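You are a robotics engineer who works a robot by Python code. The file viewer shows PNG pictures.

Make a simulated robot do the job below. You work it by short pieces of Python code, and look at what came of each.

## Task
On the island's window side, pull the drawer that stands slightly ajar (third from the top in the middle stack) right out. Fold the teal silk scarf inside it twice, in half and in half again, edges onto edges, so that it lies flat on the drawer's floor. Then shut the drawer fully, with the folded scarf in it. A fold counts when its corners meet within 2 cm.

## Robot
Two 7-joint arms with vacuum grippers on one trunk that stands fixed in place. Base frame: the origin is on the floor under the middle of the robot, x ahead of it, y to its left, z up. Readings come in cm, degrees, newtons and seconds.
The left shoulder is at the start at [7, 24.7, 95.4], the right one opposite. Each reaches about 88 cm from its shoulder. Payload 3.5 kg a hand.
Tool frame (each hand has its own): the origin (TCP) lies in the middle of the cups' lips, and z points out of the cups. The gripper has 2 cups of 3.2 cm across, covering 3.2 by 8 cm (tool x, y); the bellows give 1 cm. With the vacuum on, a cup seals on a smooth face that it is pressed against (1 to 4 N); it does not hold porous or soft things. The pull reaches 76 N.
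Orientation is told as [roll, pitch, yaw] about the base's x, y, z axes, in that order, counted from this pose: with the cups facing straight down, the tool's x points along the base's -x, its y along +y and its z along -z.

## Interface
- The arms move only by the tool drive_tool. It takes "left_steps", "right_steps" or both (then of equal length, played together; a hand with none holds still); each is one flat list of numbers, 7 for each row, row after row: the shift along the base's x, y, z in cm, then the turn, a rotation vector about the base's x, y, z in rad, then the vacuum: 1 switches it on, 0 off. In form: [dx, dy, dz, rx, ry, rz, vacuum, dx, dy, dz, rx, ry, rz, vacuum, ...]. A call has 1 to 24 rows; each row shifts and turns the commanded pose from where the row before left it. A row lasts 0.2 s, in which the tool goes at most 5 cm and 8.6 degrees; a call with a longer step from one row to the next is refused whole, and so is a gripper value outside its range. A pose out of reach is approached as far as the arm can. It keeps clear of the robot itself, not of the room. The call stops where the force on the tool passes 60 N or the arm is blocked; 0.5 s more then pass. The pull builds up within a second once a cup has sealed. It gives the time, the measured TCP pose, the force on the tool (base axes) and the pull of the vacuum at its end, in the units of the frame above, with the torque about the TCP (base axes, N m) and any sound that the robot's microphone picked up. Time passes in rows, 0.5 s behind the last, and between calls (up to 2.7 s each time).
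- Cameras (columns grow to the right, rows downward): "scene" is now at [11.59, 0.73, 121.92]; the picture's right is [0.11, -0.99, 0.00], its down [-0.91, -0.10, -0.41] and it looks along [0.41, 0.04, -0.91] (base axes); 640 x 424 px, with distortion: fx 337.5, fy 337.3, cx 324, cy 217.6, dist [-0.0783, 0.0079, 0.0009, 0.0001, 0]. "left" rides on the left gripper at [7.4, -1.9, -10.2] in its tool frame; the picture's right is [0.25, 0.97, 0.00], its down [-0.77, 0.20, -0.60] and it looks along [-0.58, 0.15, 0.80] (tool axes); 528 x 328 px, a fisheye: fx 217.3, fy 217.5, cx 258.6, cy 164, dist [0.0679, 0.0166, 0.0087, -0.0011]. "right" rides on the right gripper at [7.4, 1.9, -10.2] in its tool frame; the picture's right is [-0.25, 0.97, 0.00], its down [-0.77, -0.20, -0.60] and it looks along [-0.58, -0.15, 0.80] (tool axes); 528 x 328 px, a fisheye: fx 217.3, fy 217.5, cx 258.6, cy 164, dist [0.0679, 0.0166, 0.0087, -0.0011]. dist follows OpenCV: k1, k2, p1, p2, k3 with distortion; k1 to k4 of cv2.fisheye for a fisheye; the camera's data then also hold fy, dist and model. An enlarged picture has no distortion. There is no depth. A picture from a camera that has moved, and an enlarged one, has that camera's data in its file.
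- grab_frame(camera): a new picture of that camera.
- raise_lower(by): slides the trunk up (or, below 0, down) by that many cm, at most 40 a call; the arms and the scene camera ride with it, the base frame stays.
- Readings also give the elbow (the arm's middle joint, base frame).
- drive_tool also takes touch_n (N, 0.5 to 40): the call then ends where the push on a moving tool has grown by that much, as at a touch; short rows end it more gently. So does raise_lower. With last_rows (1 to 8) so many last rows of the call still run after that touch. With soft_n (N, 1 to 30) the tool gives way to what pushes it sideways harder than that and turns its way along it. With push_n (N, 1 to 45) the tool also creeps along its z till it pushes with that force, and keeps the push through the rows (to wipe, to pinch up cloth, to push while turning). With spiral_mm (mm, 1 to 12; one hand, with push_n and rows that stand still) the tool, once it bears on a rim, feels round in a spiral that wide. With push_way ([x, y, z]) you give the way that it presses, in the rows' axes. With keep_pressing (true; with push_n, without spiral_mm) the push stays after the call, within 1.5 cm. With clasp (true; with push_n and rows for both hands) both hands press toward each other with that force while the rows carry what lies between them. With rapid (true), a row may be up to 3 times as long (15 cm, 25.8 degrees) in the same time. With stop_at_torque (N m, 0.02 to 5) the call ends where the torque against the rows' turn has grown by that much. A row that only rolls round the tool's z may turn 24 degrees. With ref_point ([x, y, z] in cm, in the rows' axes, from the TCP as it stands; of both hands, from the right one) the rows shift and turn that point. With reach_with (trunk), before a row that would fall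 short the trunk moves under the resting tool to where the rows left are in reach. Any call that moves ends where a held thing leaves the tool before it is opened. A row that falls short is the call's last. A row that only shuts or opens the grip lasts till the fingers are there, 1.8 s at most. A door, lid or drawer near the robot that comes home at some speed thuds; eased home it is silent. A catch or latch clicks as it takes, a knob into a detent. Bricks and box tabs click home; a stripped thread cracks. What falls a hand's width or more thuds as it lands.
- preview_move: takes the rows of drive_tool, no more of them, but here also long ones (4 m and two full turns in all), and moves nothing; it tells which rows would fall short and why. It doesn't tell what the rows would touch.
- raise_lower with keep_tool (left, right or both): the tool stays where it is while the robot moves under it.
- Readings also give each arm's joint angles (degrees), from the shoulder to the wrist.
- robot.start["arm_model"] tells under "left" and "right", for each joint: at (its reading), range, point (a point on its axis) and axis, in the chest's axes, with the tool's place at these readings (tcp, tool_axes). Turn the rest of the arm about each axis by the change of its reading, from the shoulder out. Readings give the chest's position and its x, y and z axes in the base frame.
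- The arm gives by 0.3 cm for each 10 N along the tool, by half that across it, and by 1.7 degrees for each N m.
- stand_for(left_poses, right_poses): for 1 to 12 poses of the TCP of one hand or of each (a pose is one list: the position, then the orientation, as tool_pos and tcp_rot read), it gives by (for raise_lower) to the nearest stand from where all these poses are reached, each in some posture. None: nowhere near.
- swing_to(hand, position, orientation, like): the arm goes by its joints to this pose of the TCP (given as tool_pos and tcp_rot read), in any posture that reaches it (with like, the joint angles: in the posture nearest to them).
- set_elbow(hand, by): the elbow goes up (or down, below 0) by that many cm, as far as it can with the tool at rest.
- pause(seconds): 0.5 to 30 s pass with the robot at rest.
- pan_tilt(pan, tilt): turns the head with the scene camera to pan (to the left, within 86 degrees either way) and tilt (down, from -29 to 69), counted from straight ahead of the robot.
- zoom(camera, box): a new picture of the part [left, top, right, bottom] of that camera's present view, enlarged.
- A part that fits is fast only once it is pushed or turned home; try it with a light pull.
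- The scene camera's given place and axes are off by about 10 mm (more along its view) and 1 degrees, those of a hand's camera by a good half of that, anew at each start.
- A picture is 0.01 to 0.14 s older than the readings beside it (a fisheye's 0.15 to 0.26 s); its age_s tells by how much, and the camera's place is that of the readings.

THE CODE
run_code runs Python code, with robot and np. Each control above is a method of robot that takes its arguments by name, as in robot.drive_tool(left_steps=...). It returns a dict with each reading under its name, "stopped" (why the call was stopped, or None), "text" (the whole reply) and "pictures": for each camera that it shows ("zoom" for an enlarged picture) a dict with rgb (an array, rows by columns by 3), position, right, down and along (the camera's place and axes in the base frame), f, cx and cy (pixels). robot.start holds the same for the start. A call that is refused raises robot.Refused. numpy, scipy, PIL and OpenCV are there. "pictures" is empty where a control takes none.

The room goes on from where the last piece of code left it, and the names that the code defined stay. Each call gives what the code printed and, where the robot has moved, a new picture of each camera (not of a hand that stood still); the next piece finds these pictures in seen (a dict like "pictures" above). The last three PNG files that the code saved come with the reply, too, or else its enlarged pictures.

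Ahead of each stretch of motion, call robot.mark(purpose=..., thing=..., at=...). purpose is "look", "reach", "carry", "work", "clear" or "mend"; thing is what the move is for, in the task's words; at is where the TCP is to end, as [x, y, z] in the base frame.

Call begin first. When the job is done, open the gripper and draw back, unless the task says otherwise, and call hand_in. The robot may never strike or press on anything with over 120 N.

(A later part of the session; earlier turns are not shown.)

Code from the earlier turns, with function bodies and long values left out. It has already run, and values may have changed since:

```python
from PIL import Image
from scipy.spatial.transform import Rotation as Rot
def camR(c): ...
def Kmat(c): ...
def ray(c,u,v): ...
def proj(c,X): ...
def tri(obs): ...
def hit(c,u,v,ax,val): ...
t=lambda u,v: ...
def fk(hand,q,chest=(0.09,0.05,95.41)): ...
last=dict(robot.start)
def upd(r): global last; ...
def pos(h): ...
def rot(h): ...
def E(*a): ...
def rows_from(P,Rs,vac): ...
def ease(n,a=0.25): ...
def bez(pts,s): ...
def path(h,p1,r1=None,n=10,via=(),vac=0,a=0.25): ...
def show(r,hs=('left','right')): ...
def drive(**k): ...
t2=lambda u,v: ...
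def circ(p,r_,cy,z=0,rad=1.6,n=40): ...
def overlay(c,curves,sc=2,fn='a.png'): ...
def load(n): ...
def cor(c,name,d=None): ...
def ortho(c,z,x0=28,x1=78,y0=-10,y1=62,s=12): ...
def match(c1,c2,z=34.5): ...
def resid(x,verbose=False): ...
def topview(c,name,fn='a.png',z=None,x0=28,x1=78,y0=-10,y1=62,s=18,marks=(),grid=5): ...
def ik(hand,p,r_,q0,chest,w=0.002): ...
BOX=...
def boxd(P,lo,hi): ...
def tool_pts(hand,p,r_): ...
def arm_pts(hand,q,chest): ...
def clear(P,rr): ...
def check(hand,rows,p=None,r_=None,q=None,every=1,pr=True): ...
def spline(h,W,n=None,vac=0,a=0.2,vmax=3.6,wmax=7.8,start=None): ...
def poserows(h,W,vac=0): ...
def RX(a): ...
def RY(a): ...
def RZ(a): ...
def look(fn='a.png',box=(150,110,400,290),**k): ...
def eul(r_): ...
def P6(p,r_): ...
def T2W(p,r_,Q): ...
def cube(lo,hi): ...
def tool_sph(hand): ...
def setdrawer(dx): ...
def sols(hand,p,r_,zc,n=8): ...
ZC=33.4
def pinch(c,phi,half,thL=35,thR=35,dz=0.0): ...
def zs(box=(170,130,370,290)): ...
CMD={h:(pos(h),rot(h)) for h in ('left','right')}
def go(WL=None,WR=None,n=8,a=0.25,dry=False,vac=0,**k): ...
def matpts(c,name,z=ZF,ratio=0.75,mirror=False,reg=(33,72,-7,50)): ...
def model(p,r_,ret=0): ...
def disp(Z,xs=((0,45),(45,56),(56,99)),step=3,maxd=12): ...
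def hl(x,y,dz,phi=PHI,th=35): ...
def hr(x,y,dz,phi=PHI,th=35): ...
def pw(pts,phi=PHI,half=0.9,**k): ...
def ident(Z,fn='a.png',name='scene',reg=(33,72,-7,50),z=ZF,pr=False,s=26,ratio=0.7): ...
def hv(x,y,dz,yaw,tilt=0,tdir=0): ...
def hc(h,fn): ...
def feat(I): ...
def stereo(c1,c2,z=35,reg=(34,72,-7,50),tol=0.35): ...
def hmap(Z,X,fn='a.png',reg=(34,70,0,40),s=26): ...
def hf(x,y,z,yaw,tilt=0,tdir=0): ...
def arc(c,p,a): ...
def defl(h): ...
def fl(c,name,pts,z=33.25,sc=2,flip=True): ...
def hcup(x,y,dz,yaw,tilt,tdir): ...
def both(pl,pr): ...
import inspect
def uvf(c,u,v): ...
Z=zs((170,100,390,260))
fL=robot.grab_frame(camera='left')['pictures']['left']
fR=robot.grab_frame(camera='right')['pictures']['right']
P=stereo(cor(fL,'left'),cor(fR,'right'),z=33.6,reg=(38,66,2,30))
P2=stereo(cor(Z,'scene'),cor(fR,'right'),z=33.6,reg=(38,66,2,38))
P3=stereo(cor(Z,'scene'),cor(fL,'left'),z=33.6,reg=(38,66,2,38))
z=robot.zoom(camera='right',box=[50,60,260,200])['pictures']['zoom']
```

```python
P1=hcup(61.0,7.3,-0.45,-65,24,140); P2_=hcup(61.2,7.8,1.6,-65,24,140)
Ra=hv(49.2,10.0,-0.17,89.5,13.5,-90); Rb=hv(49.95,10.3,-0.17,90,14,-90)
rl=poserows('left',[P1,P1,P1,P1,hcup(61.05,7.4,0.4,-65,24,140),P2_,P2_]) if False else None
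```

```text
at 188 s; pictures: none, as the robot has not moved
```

```python
rr=spline('right',[Rb],n=7,a=0.25,start=CMD['right'])
rl=[0.]*21+list(spline('left',[P2_],n=4,a=0.3,start=CMD['left']))
r=drive(left_steps=rl,right_steps=rr); CMD['left']=P2_; CMD['right']=Rb
fL=hc('left','b.png'); fR=hc('right','c.png')
```

```text
t 189.3 stopped None chest [0.04, 0.1, 80.54] []
  left [64.35, 7.89, 35.87] [10.4, -21.5, -66.9] F [0.4, -0.8, 0.8] T [-0.05, 0.0, 0.0] pull 0.1 q [78.8, 16.5, 67.3, 68.7, 38.9, 6.5, -102.3] el [41.22, 32.01, 72.48]
  right [49.87, 10.23, 33.74] [0.1, -13.7, 89.6] F [-1.0, 0.3, 0.2] T [-0.01, 0.01, -0.04] pull 0.1 q [87.0, -13.5, 43.5, 69.2, 31.3, -11.9, -87.8] el [40.83, -13.92, 76.34]
at 189 s; pictures: scene, right, left, b.png, c.png
```

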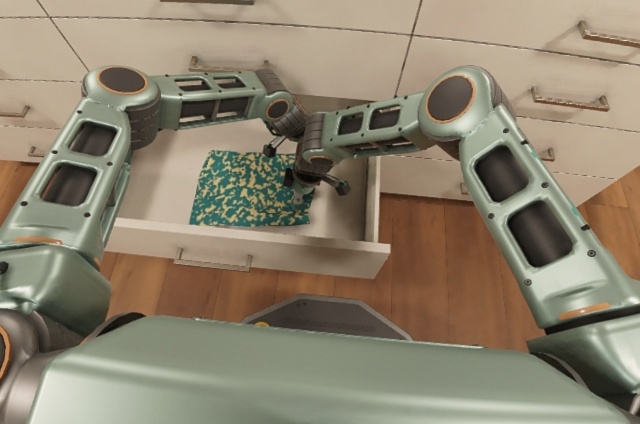

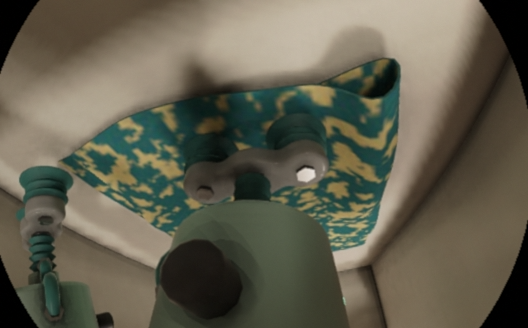

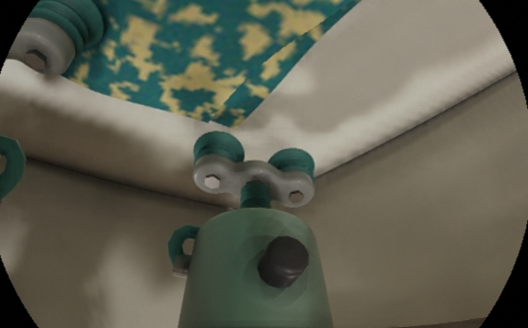

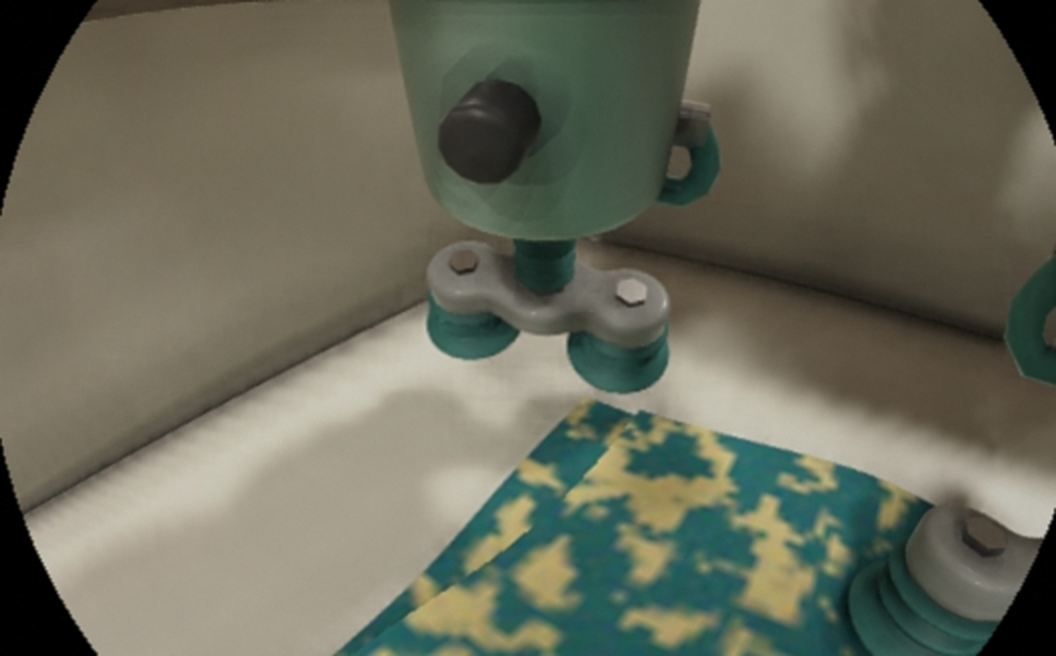

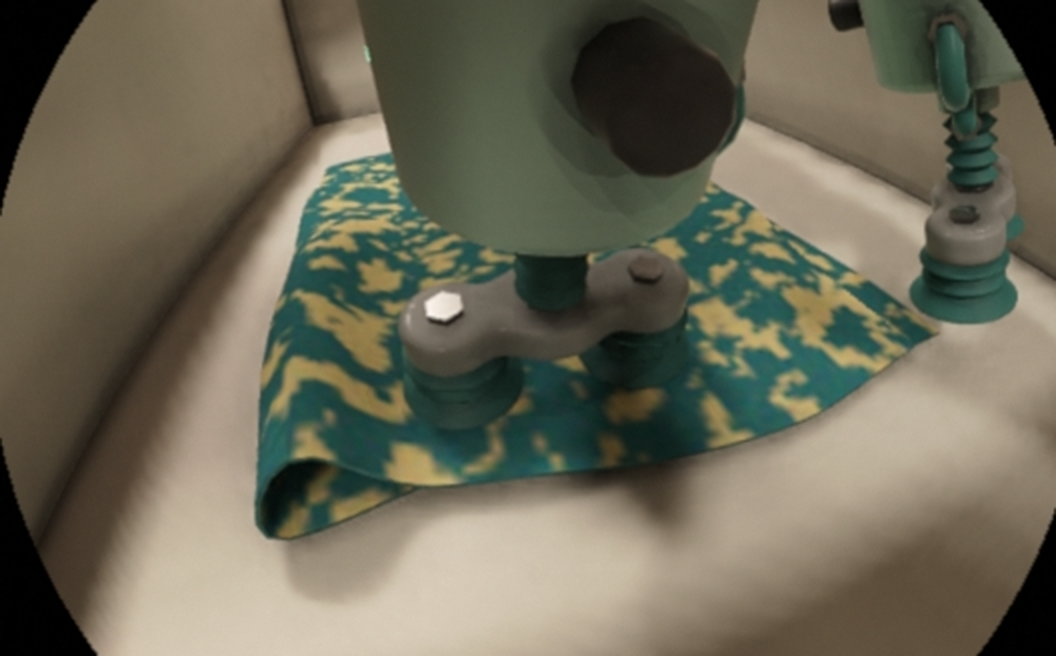

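```python
print(fl(fL,'left',[(590,397),(641,410)],z=33.5))
print(fl(fR,'right',[(939,334),(913,345)],z=33.5))
for a,b in (((590,397),(939,334)),((641,410),(913,345))):
    print(tri([(cor(fL,'left'),*uvf(fL,*a)),(cor(fR,'right'),*uvf(fR,*b))]))
Z=zs((170,100,390,260)); ident(Z,reg=(34,70,-4,40))
z=robot.zoom(camera='left',box=[180,90,270,160])['pictures']['zoom']; Image.fromarray(z['rgb'][::-1,::-1]).save('b.png')
z=robot.zoom(camera='right',box=[45,120,125,190])['pictures']['zoom']; Image.fromarray(z['rgb'][::-1,::-1]).save('c.png')
```

```text
[[63.11  7.13]
 [61.31  6.74]]
[[62.84  7.03]
 [61.24  7.02]]
(array([63.11,  7.1 , 33.41]), array([0.06, 0.06]))
(array([61.17,  6.95, 33.62]), array([0.07, 0.07]))
at 189 s; pictures: a.png, b.png, c.png
```

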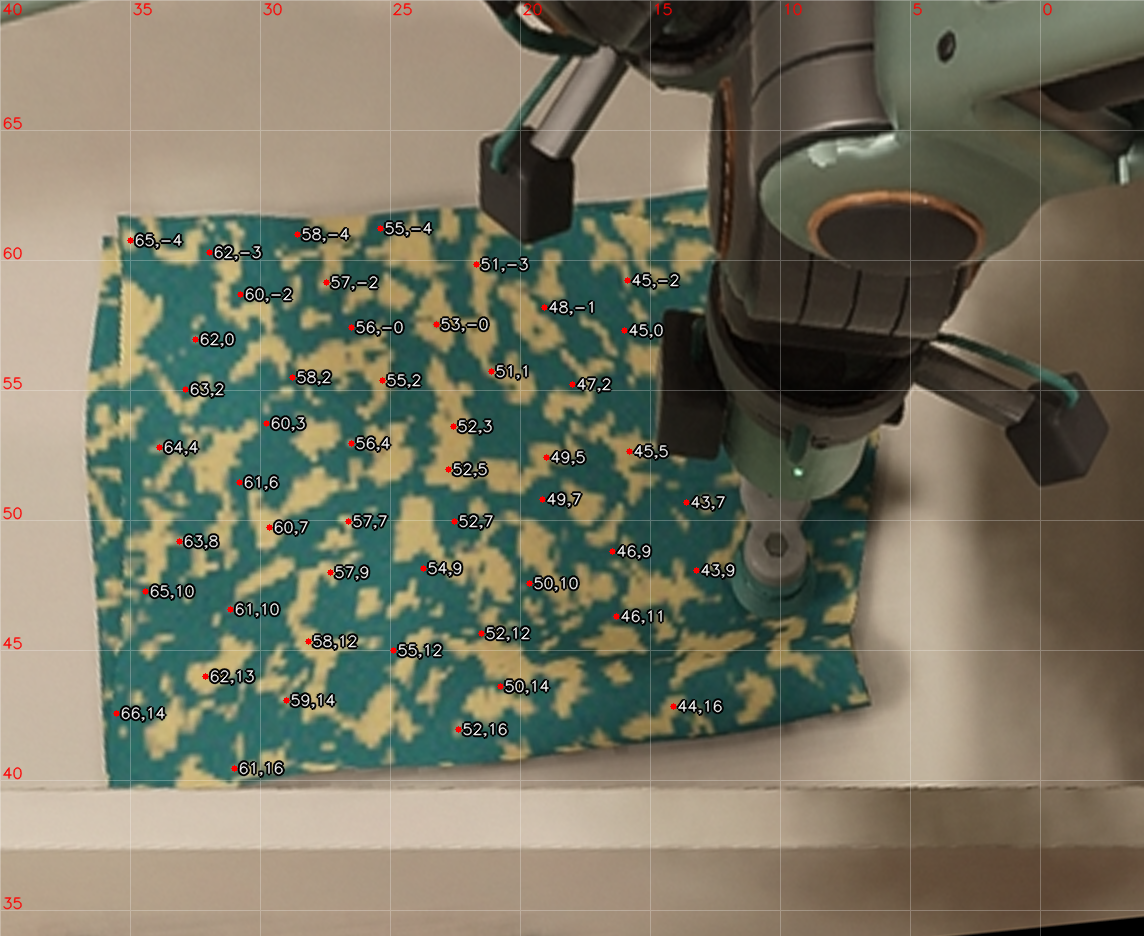

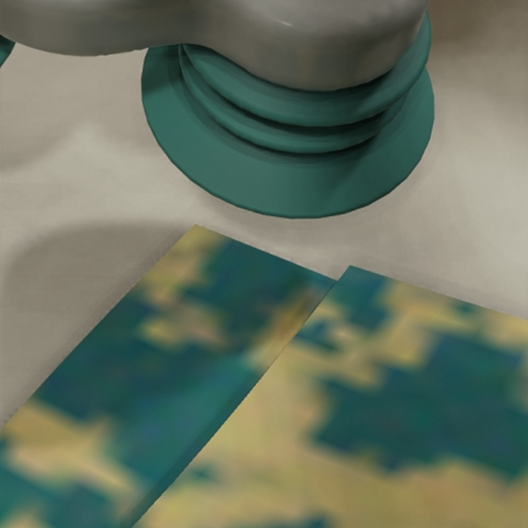

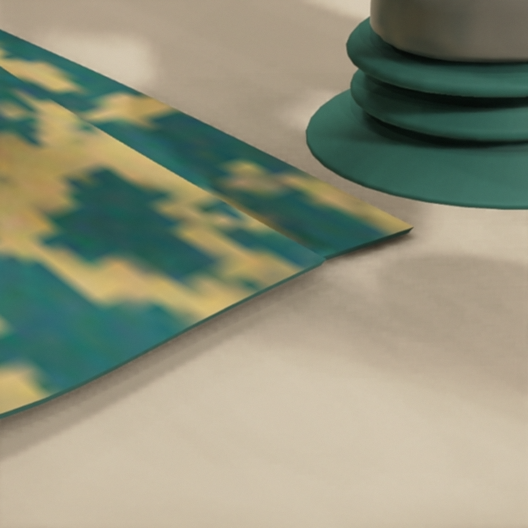

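```python
for tl,td,yw in ((24,140,-65),(27,143,-62),(28,150,-55)):
    print(tl,td,yw); both(hcup(62.65,8.1,-0.45,yw,tl,td),hv(51.3,10.3,-0.17,90,14,-90))
print(BOX)
```

```text
24 140 -65
left [65.88  8.23 34.01] err0.0 [  77.   14.   66.   61.   37.    3. -105.] (2.1, 'cab', 8) (1.1, 'h2', 11)
right [51.3  10.3  33.62] err0.0 [ 86. -14.  43.  65.  31. -14. -90.] (4.6, 'wallR', 9) (8.4, 'wallR', 17)
gap 2.5 (np.int64(30), np.int64(30))
27 143 -62
left [65.82  8.44 34.14] err0.0 [  76.   16.   67.   65.   34.    8. -103.] (3.1, 'cab', 8) (2.0, 'h2', 11)
right [51.3  10.3  33.62] err0.0 [ 86. -14.  43.  65.  31. -14. -90.] (4.6, 'wallR', 9) (8.4, 'wallR', 17)
gap 2.0 (np.int64(30), np.int64(30))
28 150 -55
left [65.74  8.83 34.18] err0.0 [ 75.  17.  69.  67.  34.  13. -97.] (4.1, 'cab', 8) (2.7, 'h2', 11)
right [51.3  10.3  33.62] err0.0 [ 86. -14.  43.  65.  31. -14. -90.] (4.6, 'wallR', 9) (8.4, 'wallR', 17)
gap 1.2 (np.int64(30), np.int64(30))
{'cab': ([66.4, -80, 52], [120, 140, 86]), 'top': ([63, -80, 85], [120, 140, 91]), 'h2': ([63.3, 17, 59], [66.4, 33, 60.8]), 'h1': ([63.3, 17, 73], [66.4, 33, 75.5]), 'front': ([31.2, -9.7, 32], [34.4, 60, 51.7]), 'wallR': ([33, -8, 32], [75, -6.8, 48.7]), 'wallL': ([33, 57.1, 32], [75, 58.3, 48.7]), 'cabR': ([66.4, -80, 0], [120, -9, 86]), 'cabL': ([66.4, 59.5, 0], [120, 140, 86]), 'back': ([74.9, -8, 32], [76, 58, 49])}
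at 189 s; pictures: none, as the robot has not moved
```

```python
P1=hcup(62.7,8.0,-0.45,-62,27,143); Rb=hv(51.35,10.4,-0.17,90,14,-90)
rl=list(spline('left',[hcup(62.4,8.0,0.8,-62.5,26.5,142.5),P1],n=5,a=0.3,start=CMD['left']))+[0.]*35
rr=[0.]*35+list(spline('right',[Rb],n=5,a=0.3,start=CMD['right']))
r=drive(left_steps=rl,right_steps=rr); CMD['left']=P1; CMD['right']=Rb
fL=hc('left','a.png'); fR=hc('right','c.png')
z=robot.zoom(camera='left',box=[180,90,270,160])['pictures']['zoom']; Image.fromarray(z['rgb'][::-1,::-1]).save('b.png')
```

```text
t 191.5 stopped None chest [0.04, 0.1, 80.48] []
  left [65.77, 8.24, 34.13] [12.1, -24.3, -64.4] F [1.0, 0.0, 0.4] T [-0.02, 0.04, 0.01] pull 0.1 q [75.6, 16.4, 68.2, 65.0, 34.3, 8.1, -103.5] el [40.89, 31.95, 70.68]
  right [51.18, 10.2, 33.7] [0.2, -13.7, 89.6] F [-0.6, -0.7, 0.4] T [0.0, -0.02, -0.01] pull 0.1 q [86.7, -14.2, 42.7, 65.7, 30.9, -14.6, -88.9] el [40.92, -13.67, 76.12]
at 192 s; pictures: scene, right, left, a.png, c.png, b.png
```

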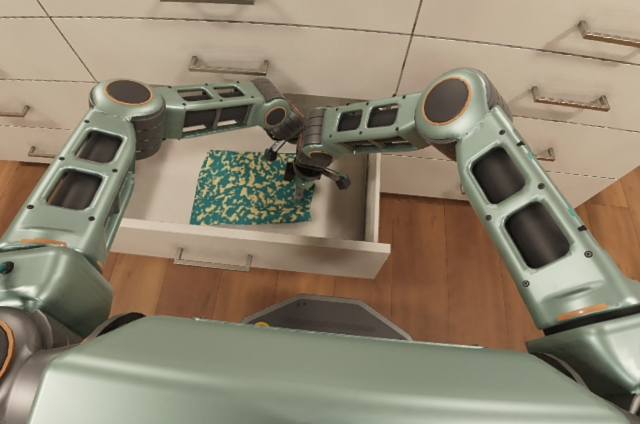

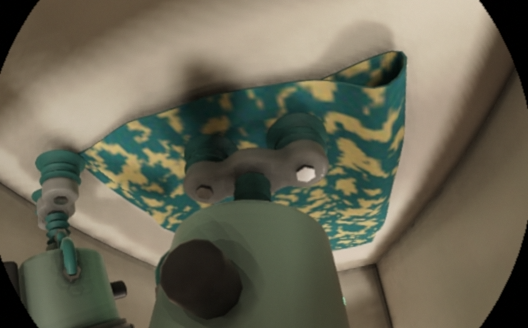

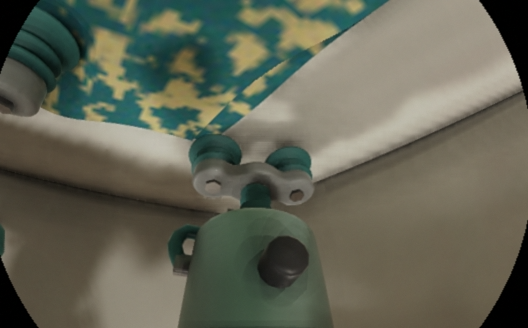

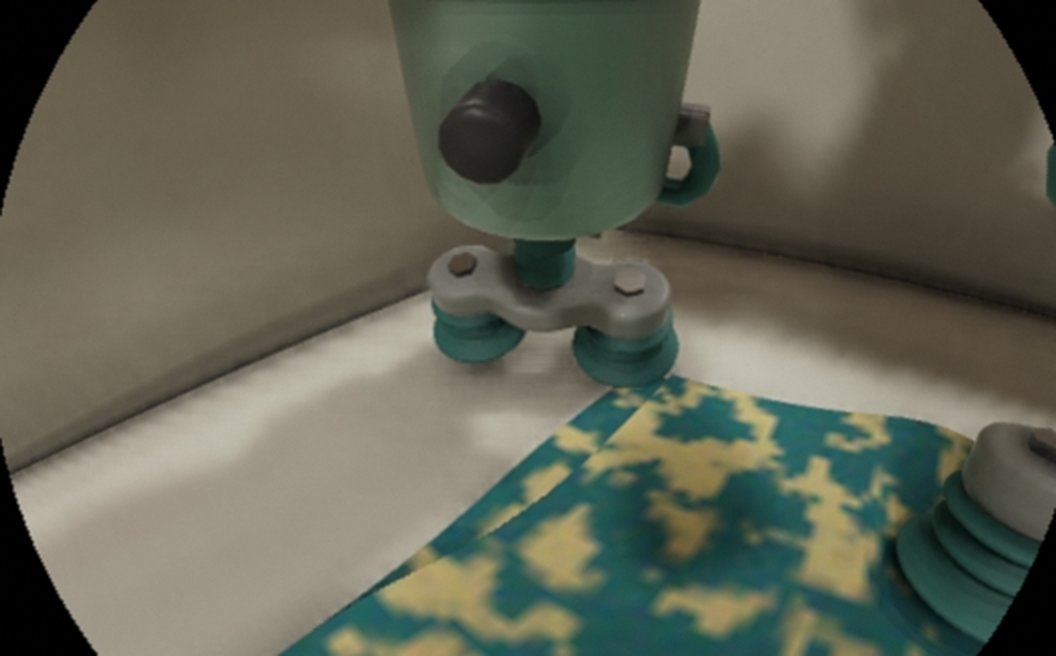

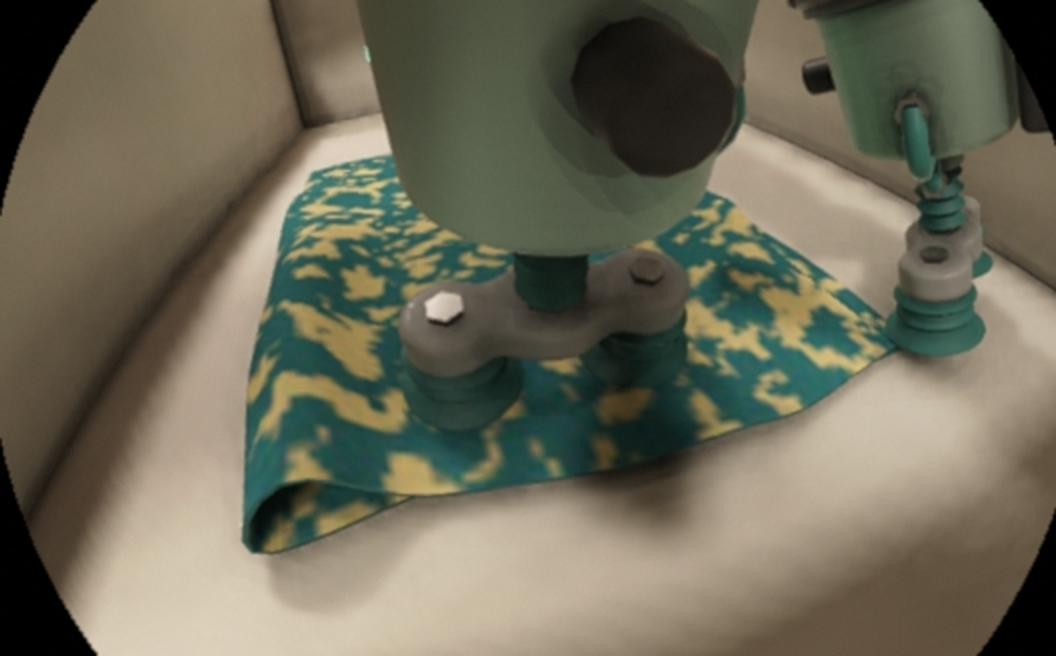

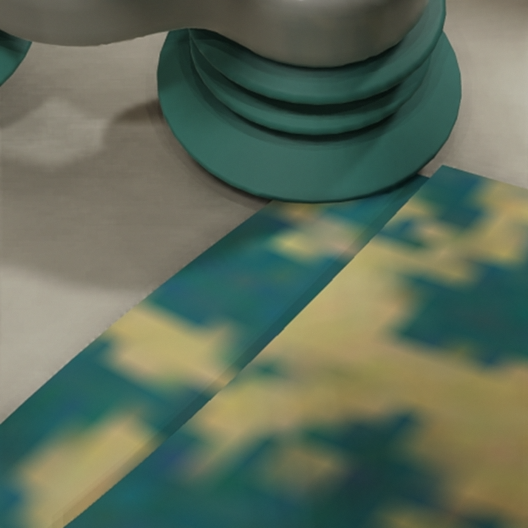

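```python
print(fl(fL,'left',[(673,376),(610,387),(560,425)],z=33.55))
print(fl(fR,'right',[(896,351),(256,553),(244,540),(415,497),(330,530)],z=33.45))
Z=zs((170,100,390,260)); ident(Z,reg=(34,70,-4,40))
zr=robot.zoom(camera='right',box=[300,30,420,130])['pictures']['zoom']; Image.fromarray(zr['rgb'][::-1,::-1]).save('c.png')
Z2=zs((280,190,330,240)); Image.fromarray(Z2['rgb']).save('b.png')
```

```text
[[61.82  7.05]
 [63.    8.56]
 [63.01 10.65]]
[[61.73  7.08]
 [43.55  6.25]
 [43.17  6.61]
 [47.38  6.99]
 [45.37  6.55]]
at 192 s; pictures: a.png, c.png, b.png
```

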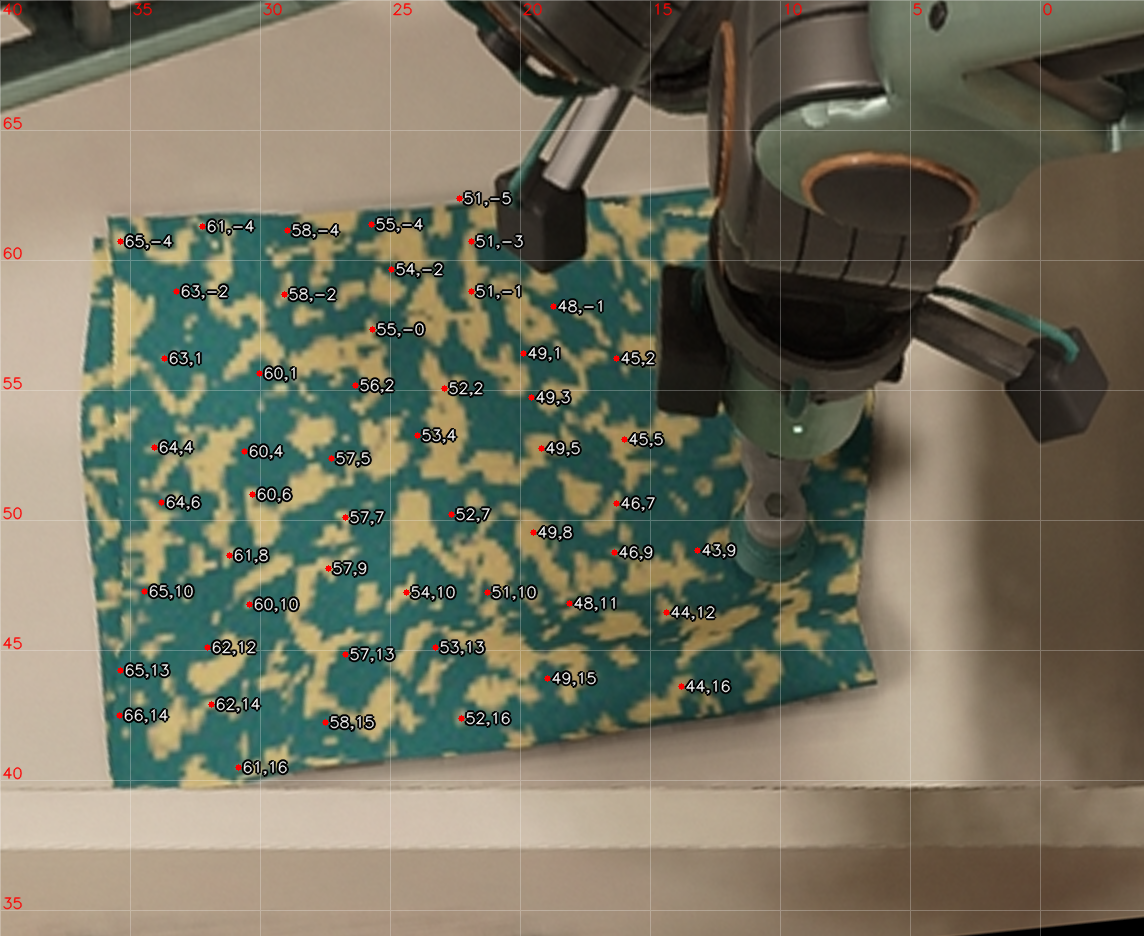

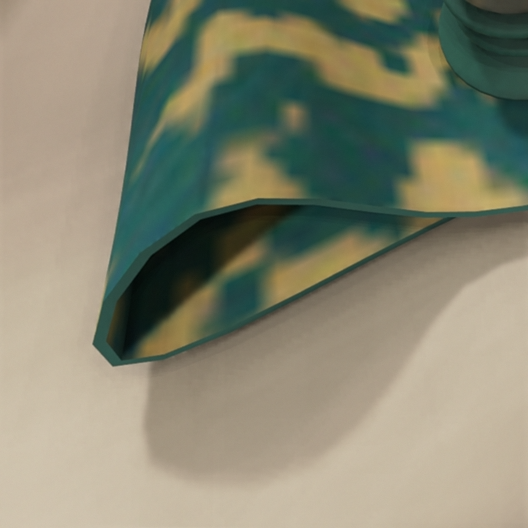

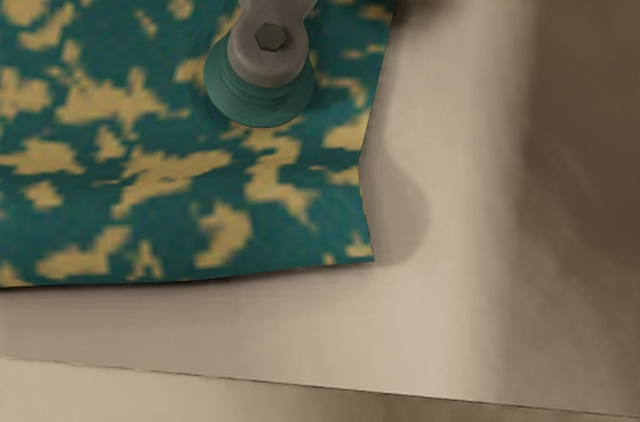

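```python
cR=cor(zr,'right'); cS=cor(Z2,'scene'); N=zr['rgb'].shape[0]
edgeS=np.array([(374,261),(368,225),(361,190),(358,160),(366,125),(380,70),(392,20)],float)
tt=np.linspace(0,len(edgeS)-1,200); ES=np.c_[np.interp(tt,range(len(edgeS)),edgeS[:,0]),np.interp(tt,range(len(edgeS)),edgeS[:,1])]
for u,v in [(115,365),(93,343),(105,290),(140,248),(195,214),(255,200),(330,203),(430,215),(520,208)]:
    best=min((tri([(cR,N-1-u,N-1-v),(cS,*e)]) for e in ES),key=lambda t:t[1][0]); print(u,v,best[0].round(2),best[1].round(2))
fL2=robot.grab_frame(camera='left')['pictures']['left']; fR2=robot.grab_frame(camera='right')['pictures']['right']
P=stereo(cor(fL2,'left'),cor(fR2,'right'),z=33.6,reg=(38,66,2,30)); P2=stereo(cor(Z,'scene'),cor(fR2,'right'),z=34,reg=(38,66,2,38))
Q=np.vstack([P,P2])
for x0 in range(40,62,2):
    row=[]
    for y0 in range(4,28,3):
        m=(abs(Q[:,0]-x0-1)<1)&(abs(Q[:,1]-y0-1.5)<1.5)
        row.append('%5.1f'%(np.median(Q[m,2])-ZC) if m.sum()>1 else '    .')
    print(x0+1,' '.join(row))
```

```text
115 365 [43.56  6.19 33.63] [0. 0.]
93 343 [43.6   6.22 34.15] [0. 0.]
105 290 [44.04  6.38 34.83] [0.01 0.01]
140 248 [44.52  6.54 35.18] [0. 0.]
195 214 [45.08  6.7  35.31] [0. 0.]
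255 200 [45.6   6.81 35.14] [0. 0.]
330 203 [46.19  6.92 34.59] [0. 0.]
430 215 [47.13  6.94 33.77] [0. 0.]
520 208 [48.24  6.87 33.5 ] [0. 0.]
41     .     .     .     .     .     .     .   0.6
43     .     .     .     .     .     .     .   0.4
45     .   1.4     .   1.0     .   0.2     .     .
47     .   0.3   0.6  -0.0  -0.1   0.0     .     .
49     .  -0.0     .     .  -0.1  -0.1     .     .
51  -0.1  -0.1     .     .  -0.1     .     .     .
53  -0.2   6.1     .     .     .     .     .     .
55   0.6   0.2     .     .     .     .     .     .
57   0.4   0.2   0.2     .     .     .     .     .
59   0.2   0.2   0.3   0.2     .     .     .     .
61     .   0.2   0.3   0.1     .     .     .     .
at 192 s; pictures: none, as the robot has not moved
```

```python
robot.mark(purpose='clear',thing='teal silk scarf',at=[50.5,10.5,36.2])
r=go(None,[hv(51.2,10.4,1.0,90,14,-90),hv(50.5,10.6,2.4,90,15,-90)],n=4,a=0.3)
fL=hc('left','b.png'); fR=hc('right','c.png')
Z=zs((170,100,390,260)); ident(Z,reg=(34,70,-4,40))
```

```text
t 192.7 stopped None chest [-0.09, 0.08, 80.59] []
  right [50.5, 10.5, 36.24] [0.3, -14.9, 90.0] F [0.1, -0.2, 0.6] T [0.0, 0.0, -0.02] pull 0.0 q [89.4, -12.1, 46.3, 70.9, 32.7, -12.8, -88.7] el [41.47, -14.99, 77.93]
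at 193 s; pictures: scene, right, b.png, c.png, a.png
```

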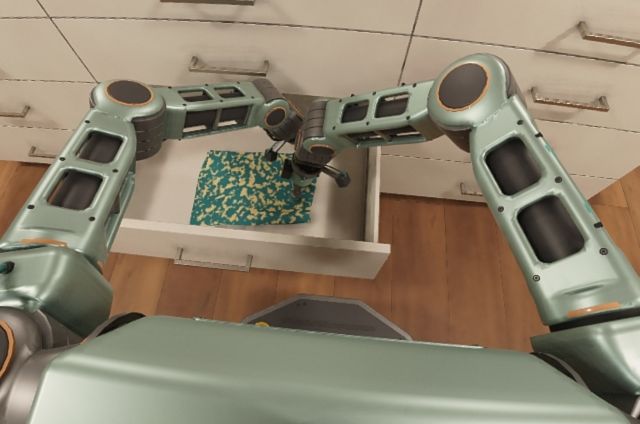

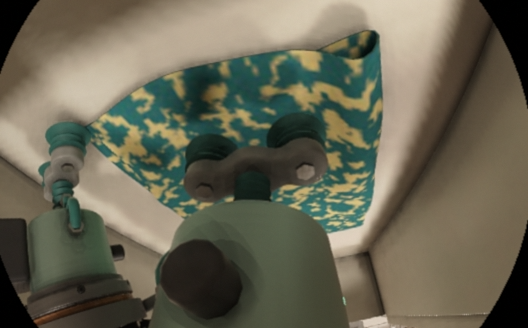

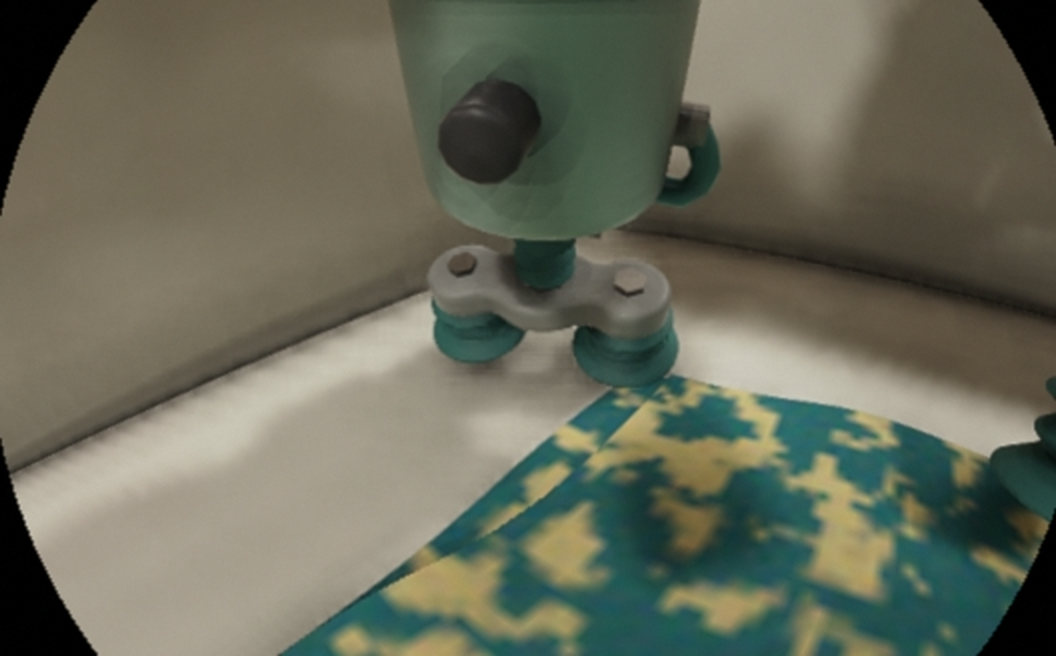

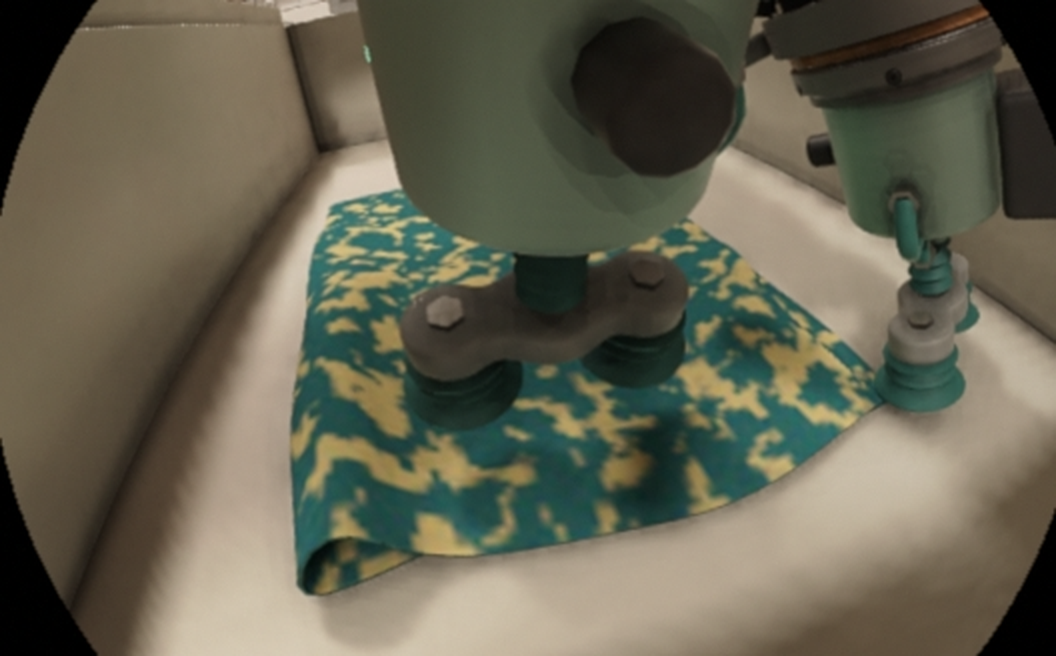

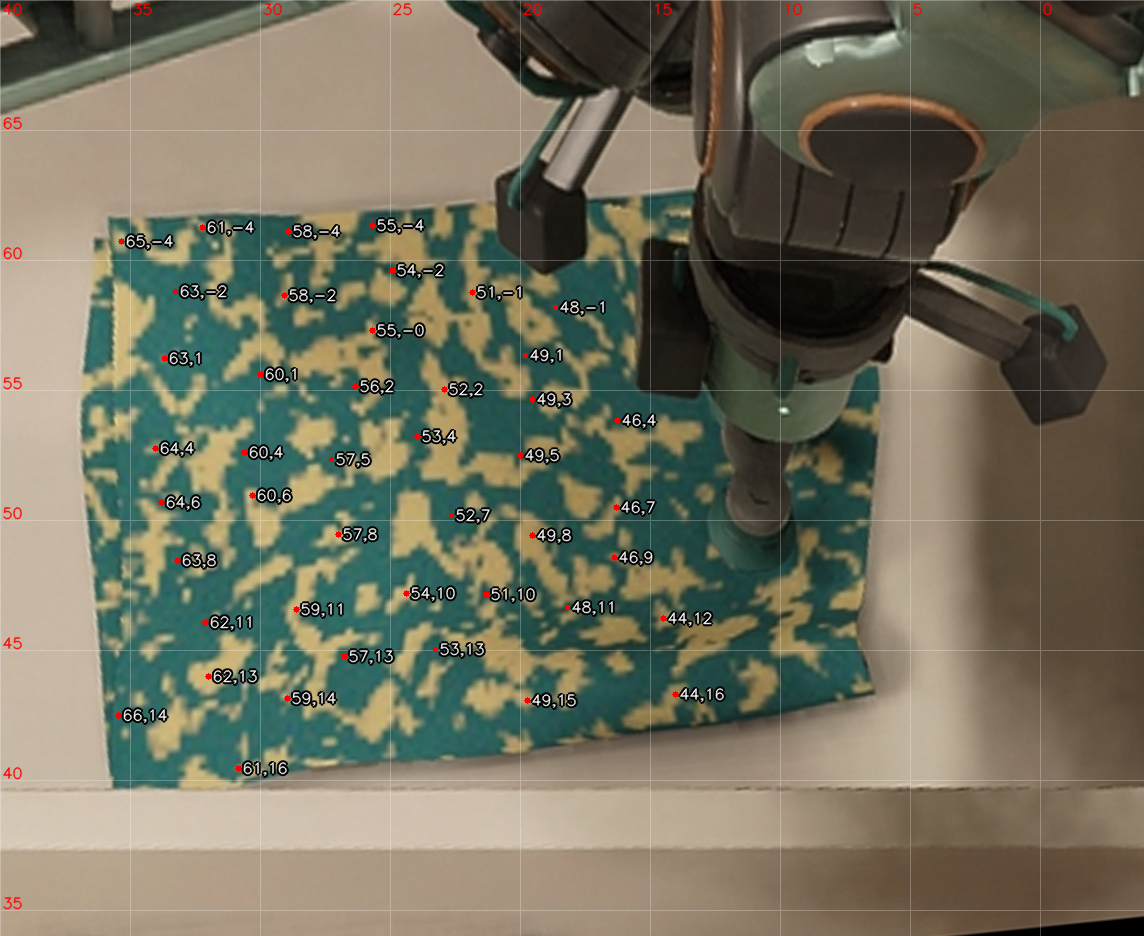

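```python
PH2=2.5; C2=np.array([51.8,21.4])
SL,SR=pinch([*C2,ZC+1.8],PH2,3.0)
def mix(a,b,t,dp=(0,0,0)):
    return (a[0]*(1-t)+b[0]*t+np.array(dp,float),Rot.from_rotvec((b[1]*a[1].inv()).as_rotvec()*t)*a[1])
L0=CMD['left']; R0=CMD['right']
WL=[(L0[0]+[-0.4,0.3,2.0],L0[1]),mix(L0,SL,0.5,(-1,1.5,3.5)),SL]
WR=[mix(R0,SR,0.35,(-1.0,-1.8,0.8)),mix(R0,SR,0.7,(-0.6,-1.2,0.8)),SR]
def gapcheck(WL,WR,n,a=0.2,every=2):
    rl=np.reshape(spline('left',WL,n=n,a=a,start=CMD['left']),(-1,7)); rr=np.reshape(spline('right',WR,n=n,a=a,start=CMD['right']),(-1,7))
    st={h:[CMD[h][0].copy(),CMD[h][1],np.array(last[h+'_joint angles'])] for h in ('left','right')}; ch=np.array(last['chest position'])
    for i in range(n):
        o={}
        for h,rw in (('left',rl),('right',rr)):
            s=st[h]; s[0]=s[0]+rw[i,:3]; s[1]=Rot.from_rotvec(rw[i,3:6])*s[1]; s[2],e=ik(h,s[0],s[1],s[2],ch)
            A,a_=tool_pts(h,s[0],s[1]); B,b=arm_pts(h,s[2],ch); o[h]=(np.vstack([A,B]),np.r_[a_,b],min(clear(A,a_),clear(B,b)),e)
        if i%every==every-1 or i==n-1:
            D=np.linalg.norm(o['left'][0][:,None]-o['right'][0][None],axis=2)-o['left'][1][:,None]-o['right'][1][None]
            print(i+1,st['left'][0].round(1),st['right'][0].round(1),'gap %.1f'%D.min(),o['left'][2],o['right'][2],'err %.1f %.1f'%(o['left'][3],o['right'][3]))
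    print(robot.preview_move(left_steps=list(rl.ravel()),right_steps=list(rr.ravel()))['text'])
gapcheck(WL,WR,14)
```

```text
2 [65.6  8.5 35.8] [50.3 10.7 36.4] gap 3.1 (1.7, 'h2', 13) (4.6, 'wallR', 9) err 0.0 0.0
4 [64.  10.3 37.3] [50.  11.2 36.9] gap 4.3 (2.4, 'h2', 15) (4.5, 'wallR', 9) err 0.0 0.0
6 [61.1 13.8 38.3] [50.1 12.3 37. ] gap 3.5 (4.0, 'h2', 16) (5.1, 'wallR', 9) err 0.0 0.0
8 [58.  17.6 38.6] [50.7 14.3 37. ] gap 1.7 (5.6, 'h2', 16) (6.7, 'wallR', 9) err 0.0 0.0
10 [55.3 20.6 38.1] [51.3 16.1 36.8] gap 2.5 (7.1, 'h2', 16) (8.2, 'wallR', 9) err 0.0 0.0
12 [52.7 23.4 36.8] [51.7 17.8 36.3] gap 3.9 (8.7, 'h2', 15) (9.1, 'wallR', 14) err 0.0 0.0
14 [51.7 24.4 36.1] [51.9 18.4 36.1] gap 4.6 (9.6, 'h2', 15) (9.1, 'wallR', 13) err 0.0 0.0
every row is in reach
at 193 s; pictures: scene
```

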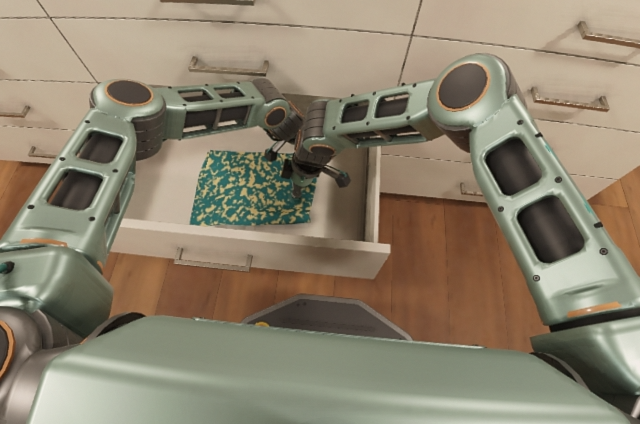

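```python
WL=[(L0[0]+[-0.6,0.3,2.0],L0[1]),mix(L0,SL,0.5,(-1,2.3,3.5)),SL]
WR=[mix(R0,SR,0.35,(-1.0,-2.2,0.8)),mix(R0,SR,0.7,(-0.8,-2.0,0.8)),SR]
gapcheck(WL,WR,14,every=3)
robot.mark(purpose='reach',thing='teal silk scarf (middle line for the second fold)',at=[51.7,24.4,36.1])
r=go(WL,WR,n=14,a=0.2)
fL=hc('left','b.png'); fR=hc('right','c.png')
Z=zs((170,100,390,260)); ident(Z,reg=(34,70,-4,40))
```

```text
3 [64.8  9.  36.6] [50.1 10.7 36.7] gap 3.4 (2.1, 'h2', 14) (4.4, 'wallR', 9) err 0.0 0.0
6 [61.2 14.  38.2] [50.2 12.  37. ] gap 3.6 (4.0, 'h2', 16) (4.8, 'wallR', 9) err 0.0 0.0
9 [57.  19.5 38.6] [51.  15.  36.9] gap 2.5 (6.2, 'h2', 16) (7.1, 'wallR', 9) err 0.0 0.0
12 [52.8 23.5 36.8] [51.7 17.7 36.3] gap 4.2 (8.7, 'h2', 16) (8.9, 'wallR', 14) err 0.0 0.0
14 [51.7 24.4 36.1] [51.9 18.4 36.1] gap 4.6 (9.6, 'h2', 15) (9.1, 'wallR', 13) err 0.0 0.0
every row is in reach
t 195.9 stopped None chest [0.03, 0.06, 80.26] []
  left [51.61, 24.39, 36.05] [-0.2, -35.1, -87.3] F [0.4, 0.1, 0.4] T [0.02, 0.04, 0.0] pull 0.0 q [79.4, 48.1, 61.6, 87.1, 29.5, -20.7, -135.1] el [32.22, 49.14, 73.99]
  right [51.82, 18.39, 36.18] [0.3, -34.9, 92.4] F [-0.7, -0.5, -0.9] T [0.01, -0.03, 0.04] pull 0.1 q [81.5, -11.5, 49.3, 60.9, 15.9, -16.1, -95.1] el [40.85, -15.17, 73.14]
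at 196 s; pictures: scene, right, left, b.png, c.png, a.png
```

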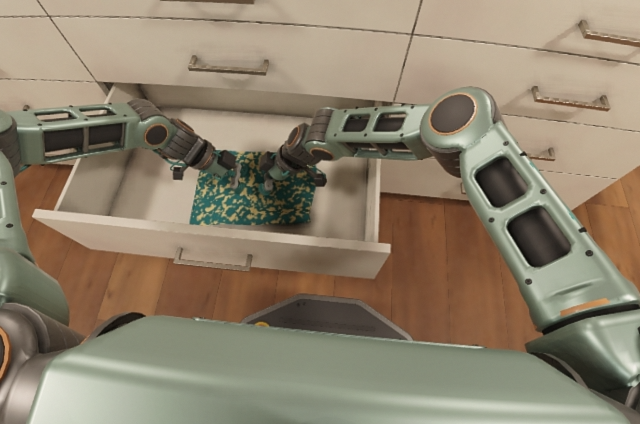

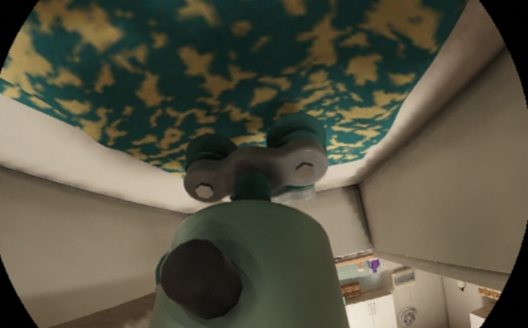

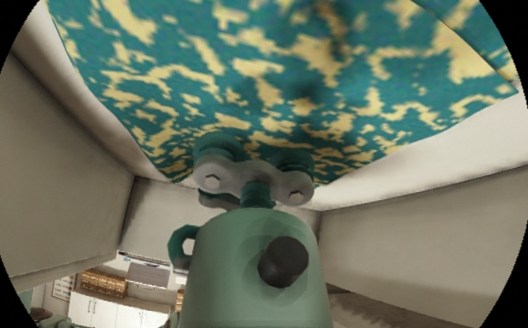

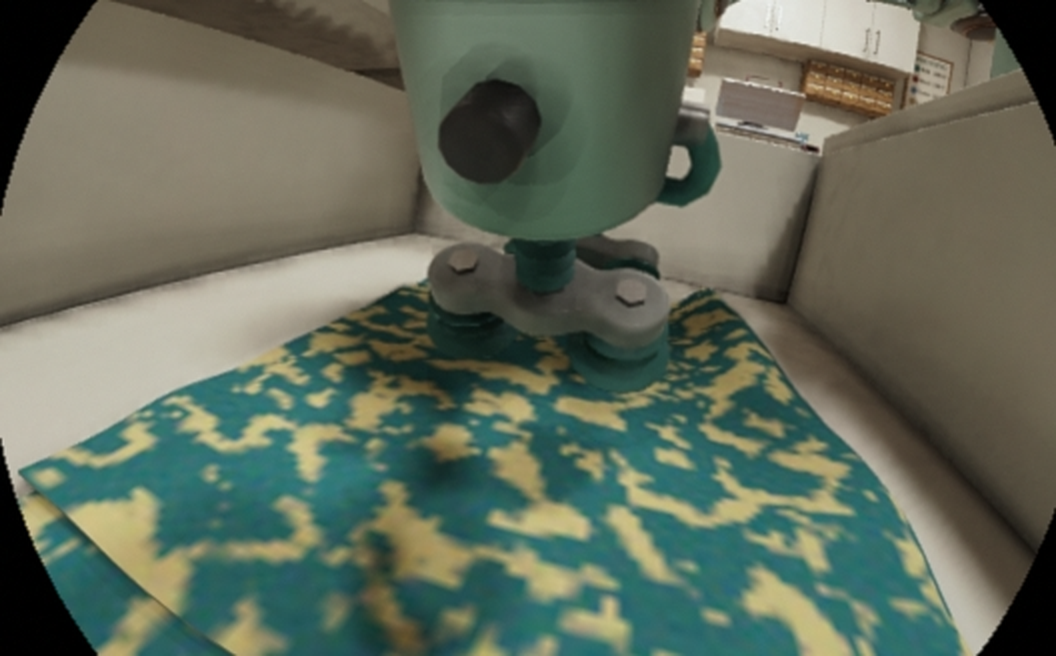

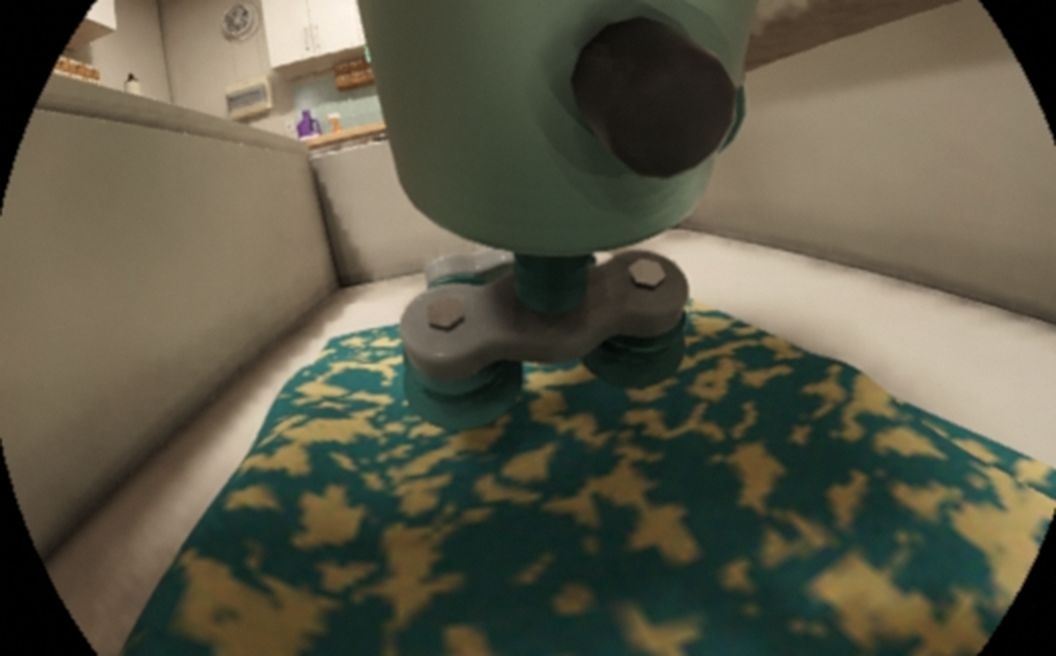

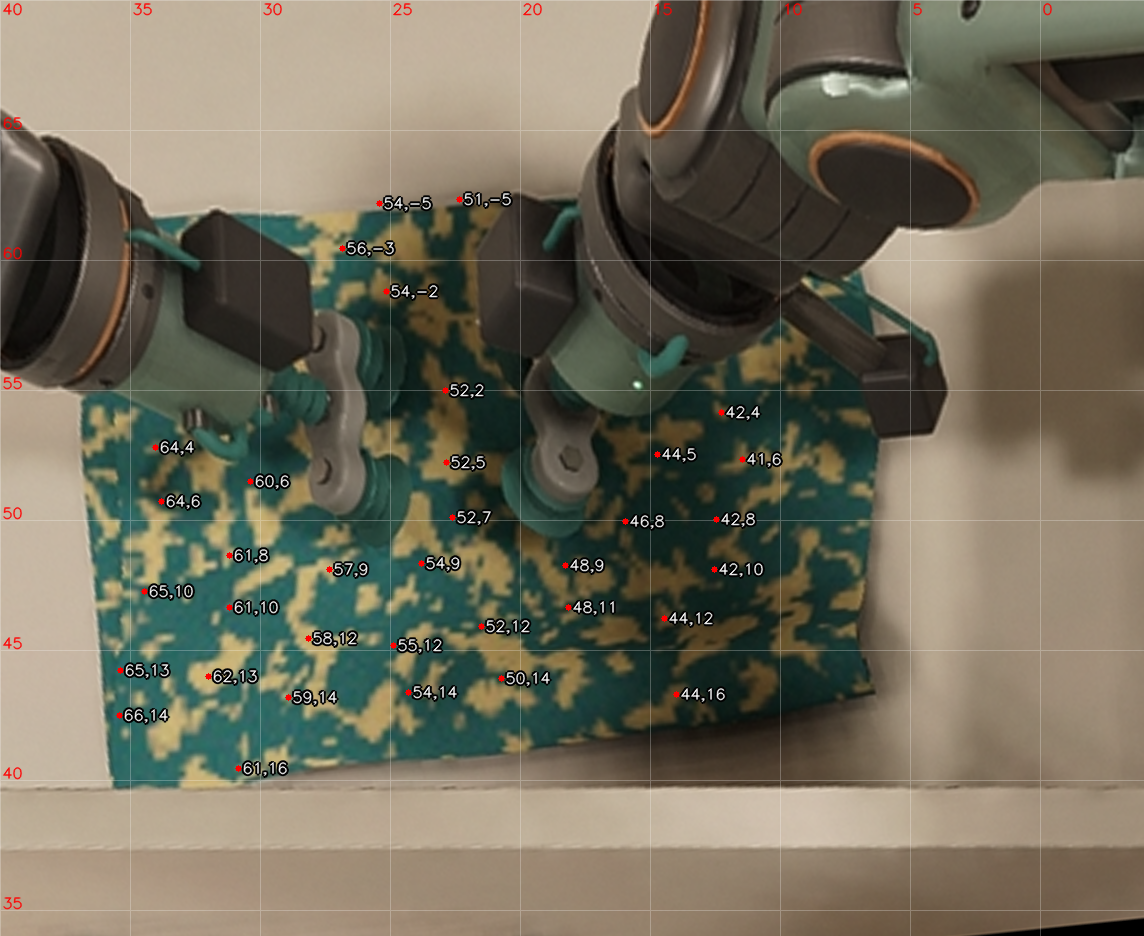

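```python
PH2=3.0; C2=np.array([51.8,21.45])
robot.mark(purpose='work',thing='teal silk scarf (pinch up the middle line for the second fold)',at=[51.7,22.6,33.8])
A=pinch([*C2,ZC-0.5],PH2,3.05); B=pinch([*C2,ZC-0.5],PH2,1.2)
rl=list(spline('left',[A[0]],n=5,a=0.3,start=CMD['left']))+list(spline('left',[B[0]],n=6,a=0.3,start=A[0]))
rr=list(spline('right',[A[1]],n=5,a=0.3,start=CMD['right']))+list(spline('right',[B[1]],n=6,a=0.3,start=A[1]))
r=drive(left_steps=rl,right_steps=rr); CMD['left'],CMD['right']=B
fL=hc('left','b.png'); fR=hc('right','c.png')
Z=zs((170,100,390,260)); ident(Z,reg=(34,70,-4,40))
```

```text
t 198.4 stopped None chest [0.0, 0.05, 80.27] []
  left [51.54, 22.56, 33.74] [-0.3, -35.0, -86.7] F [0.0, 1.8, 2.4] T [0.04, 0.02, 0.05] pull 0.2 q [76.9, 45.2, 61.0, 85.3, 26.7, -19.1, -133.7] el [33.04, 47.98, 72.45]
  right [51.8, 20.14, 33.9] [0.2, -34.9, 92.9] F [-0.2, -1.7, 1.9] T [-0.03, -0.02, 0.0] pull 0.0 q [77.4, -15.7, 47.1, 52.6, 14.9, -18.9, -95.6] el [39.37, -12.8, 70.9]
at 199 s; pictures: scene, right, left, b.png, c.png, a.png
```

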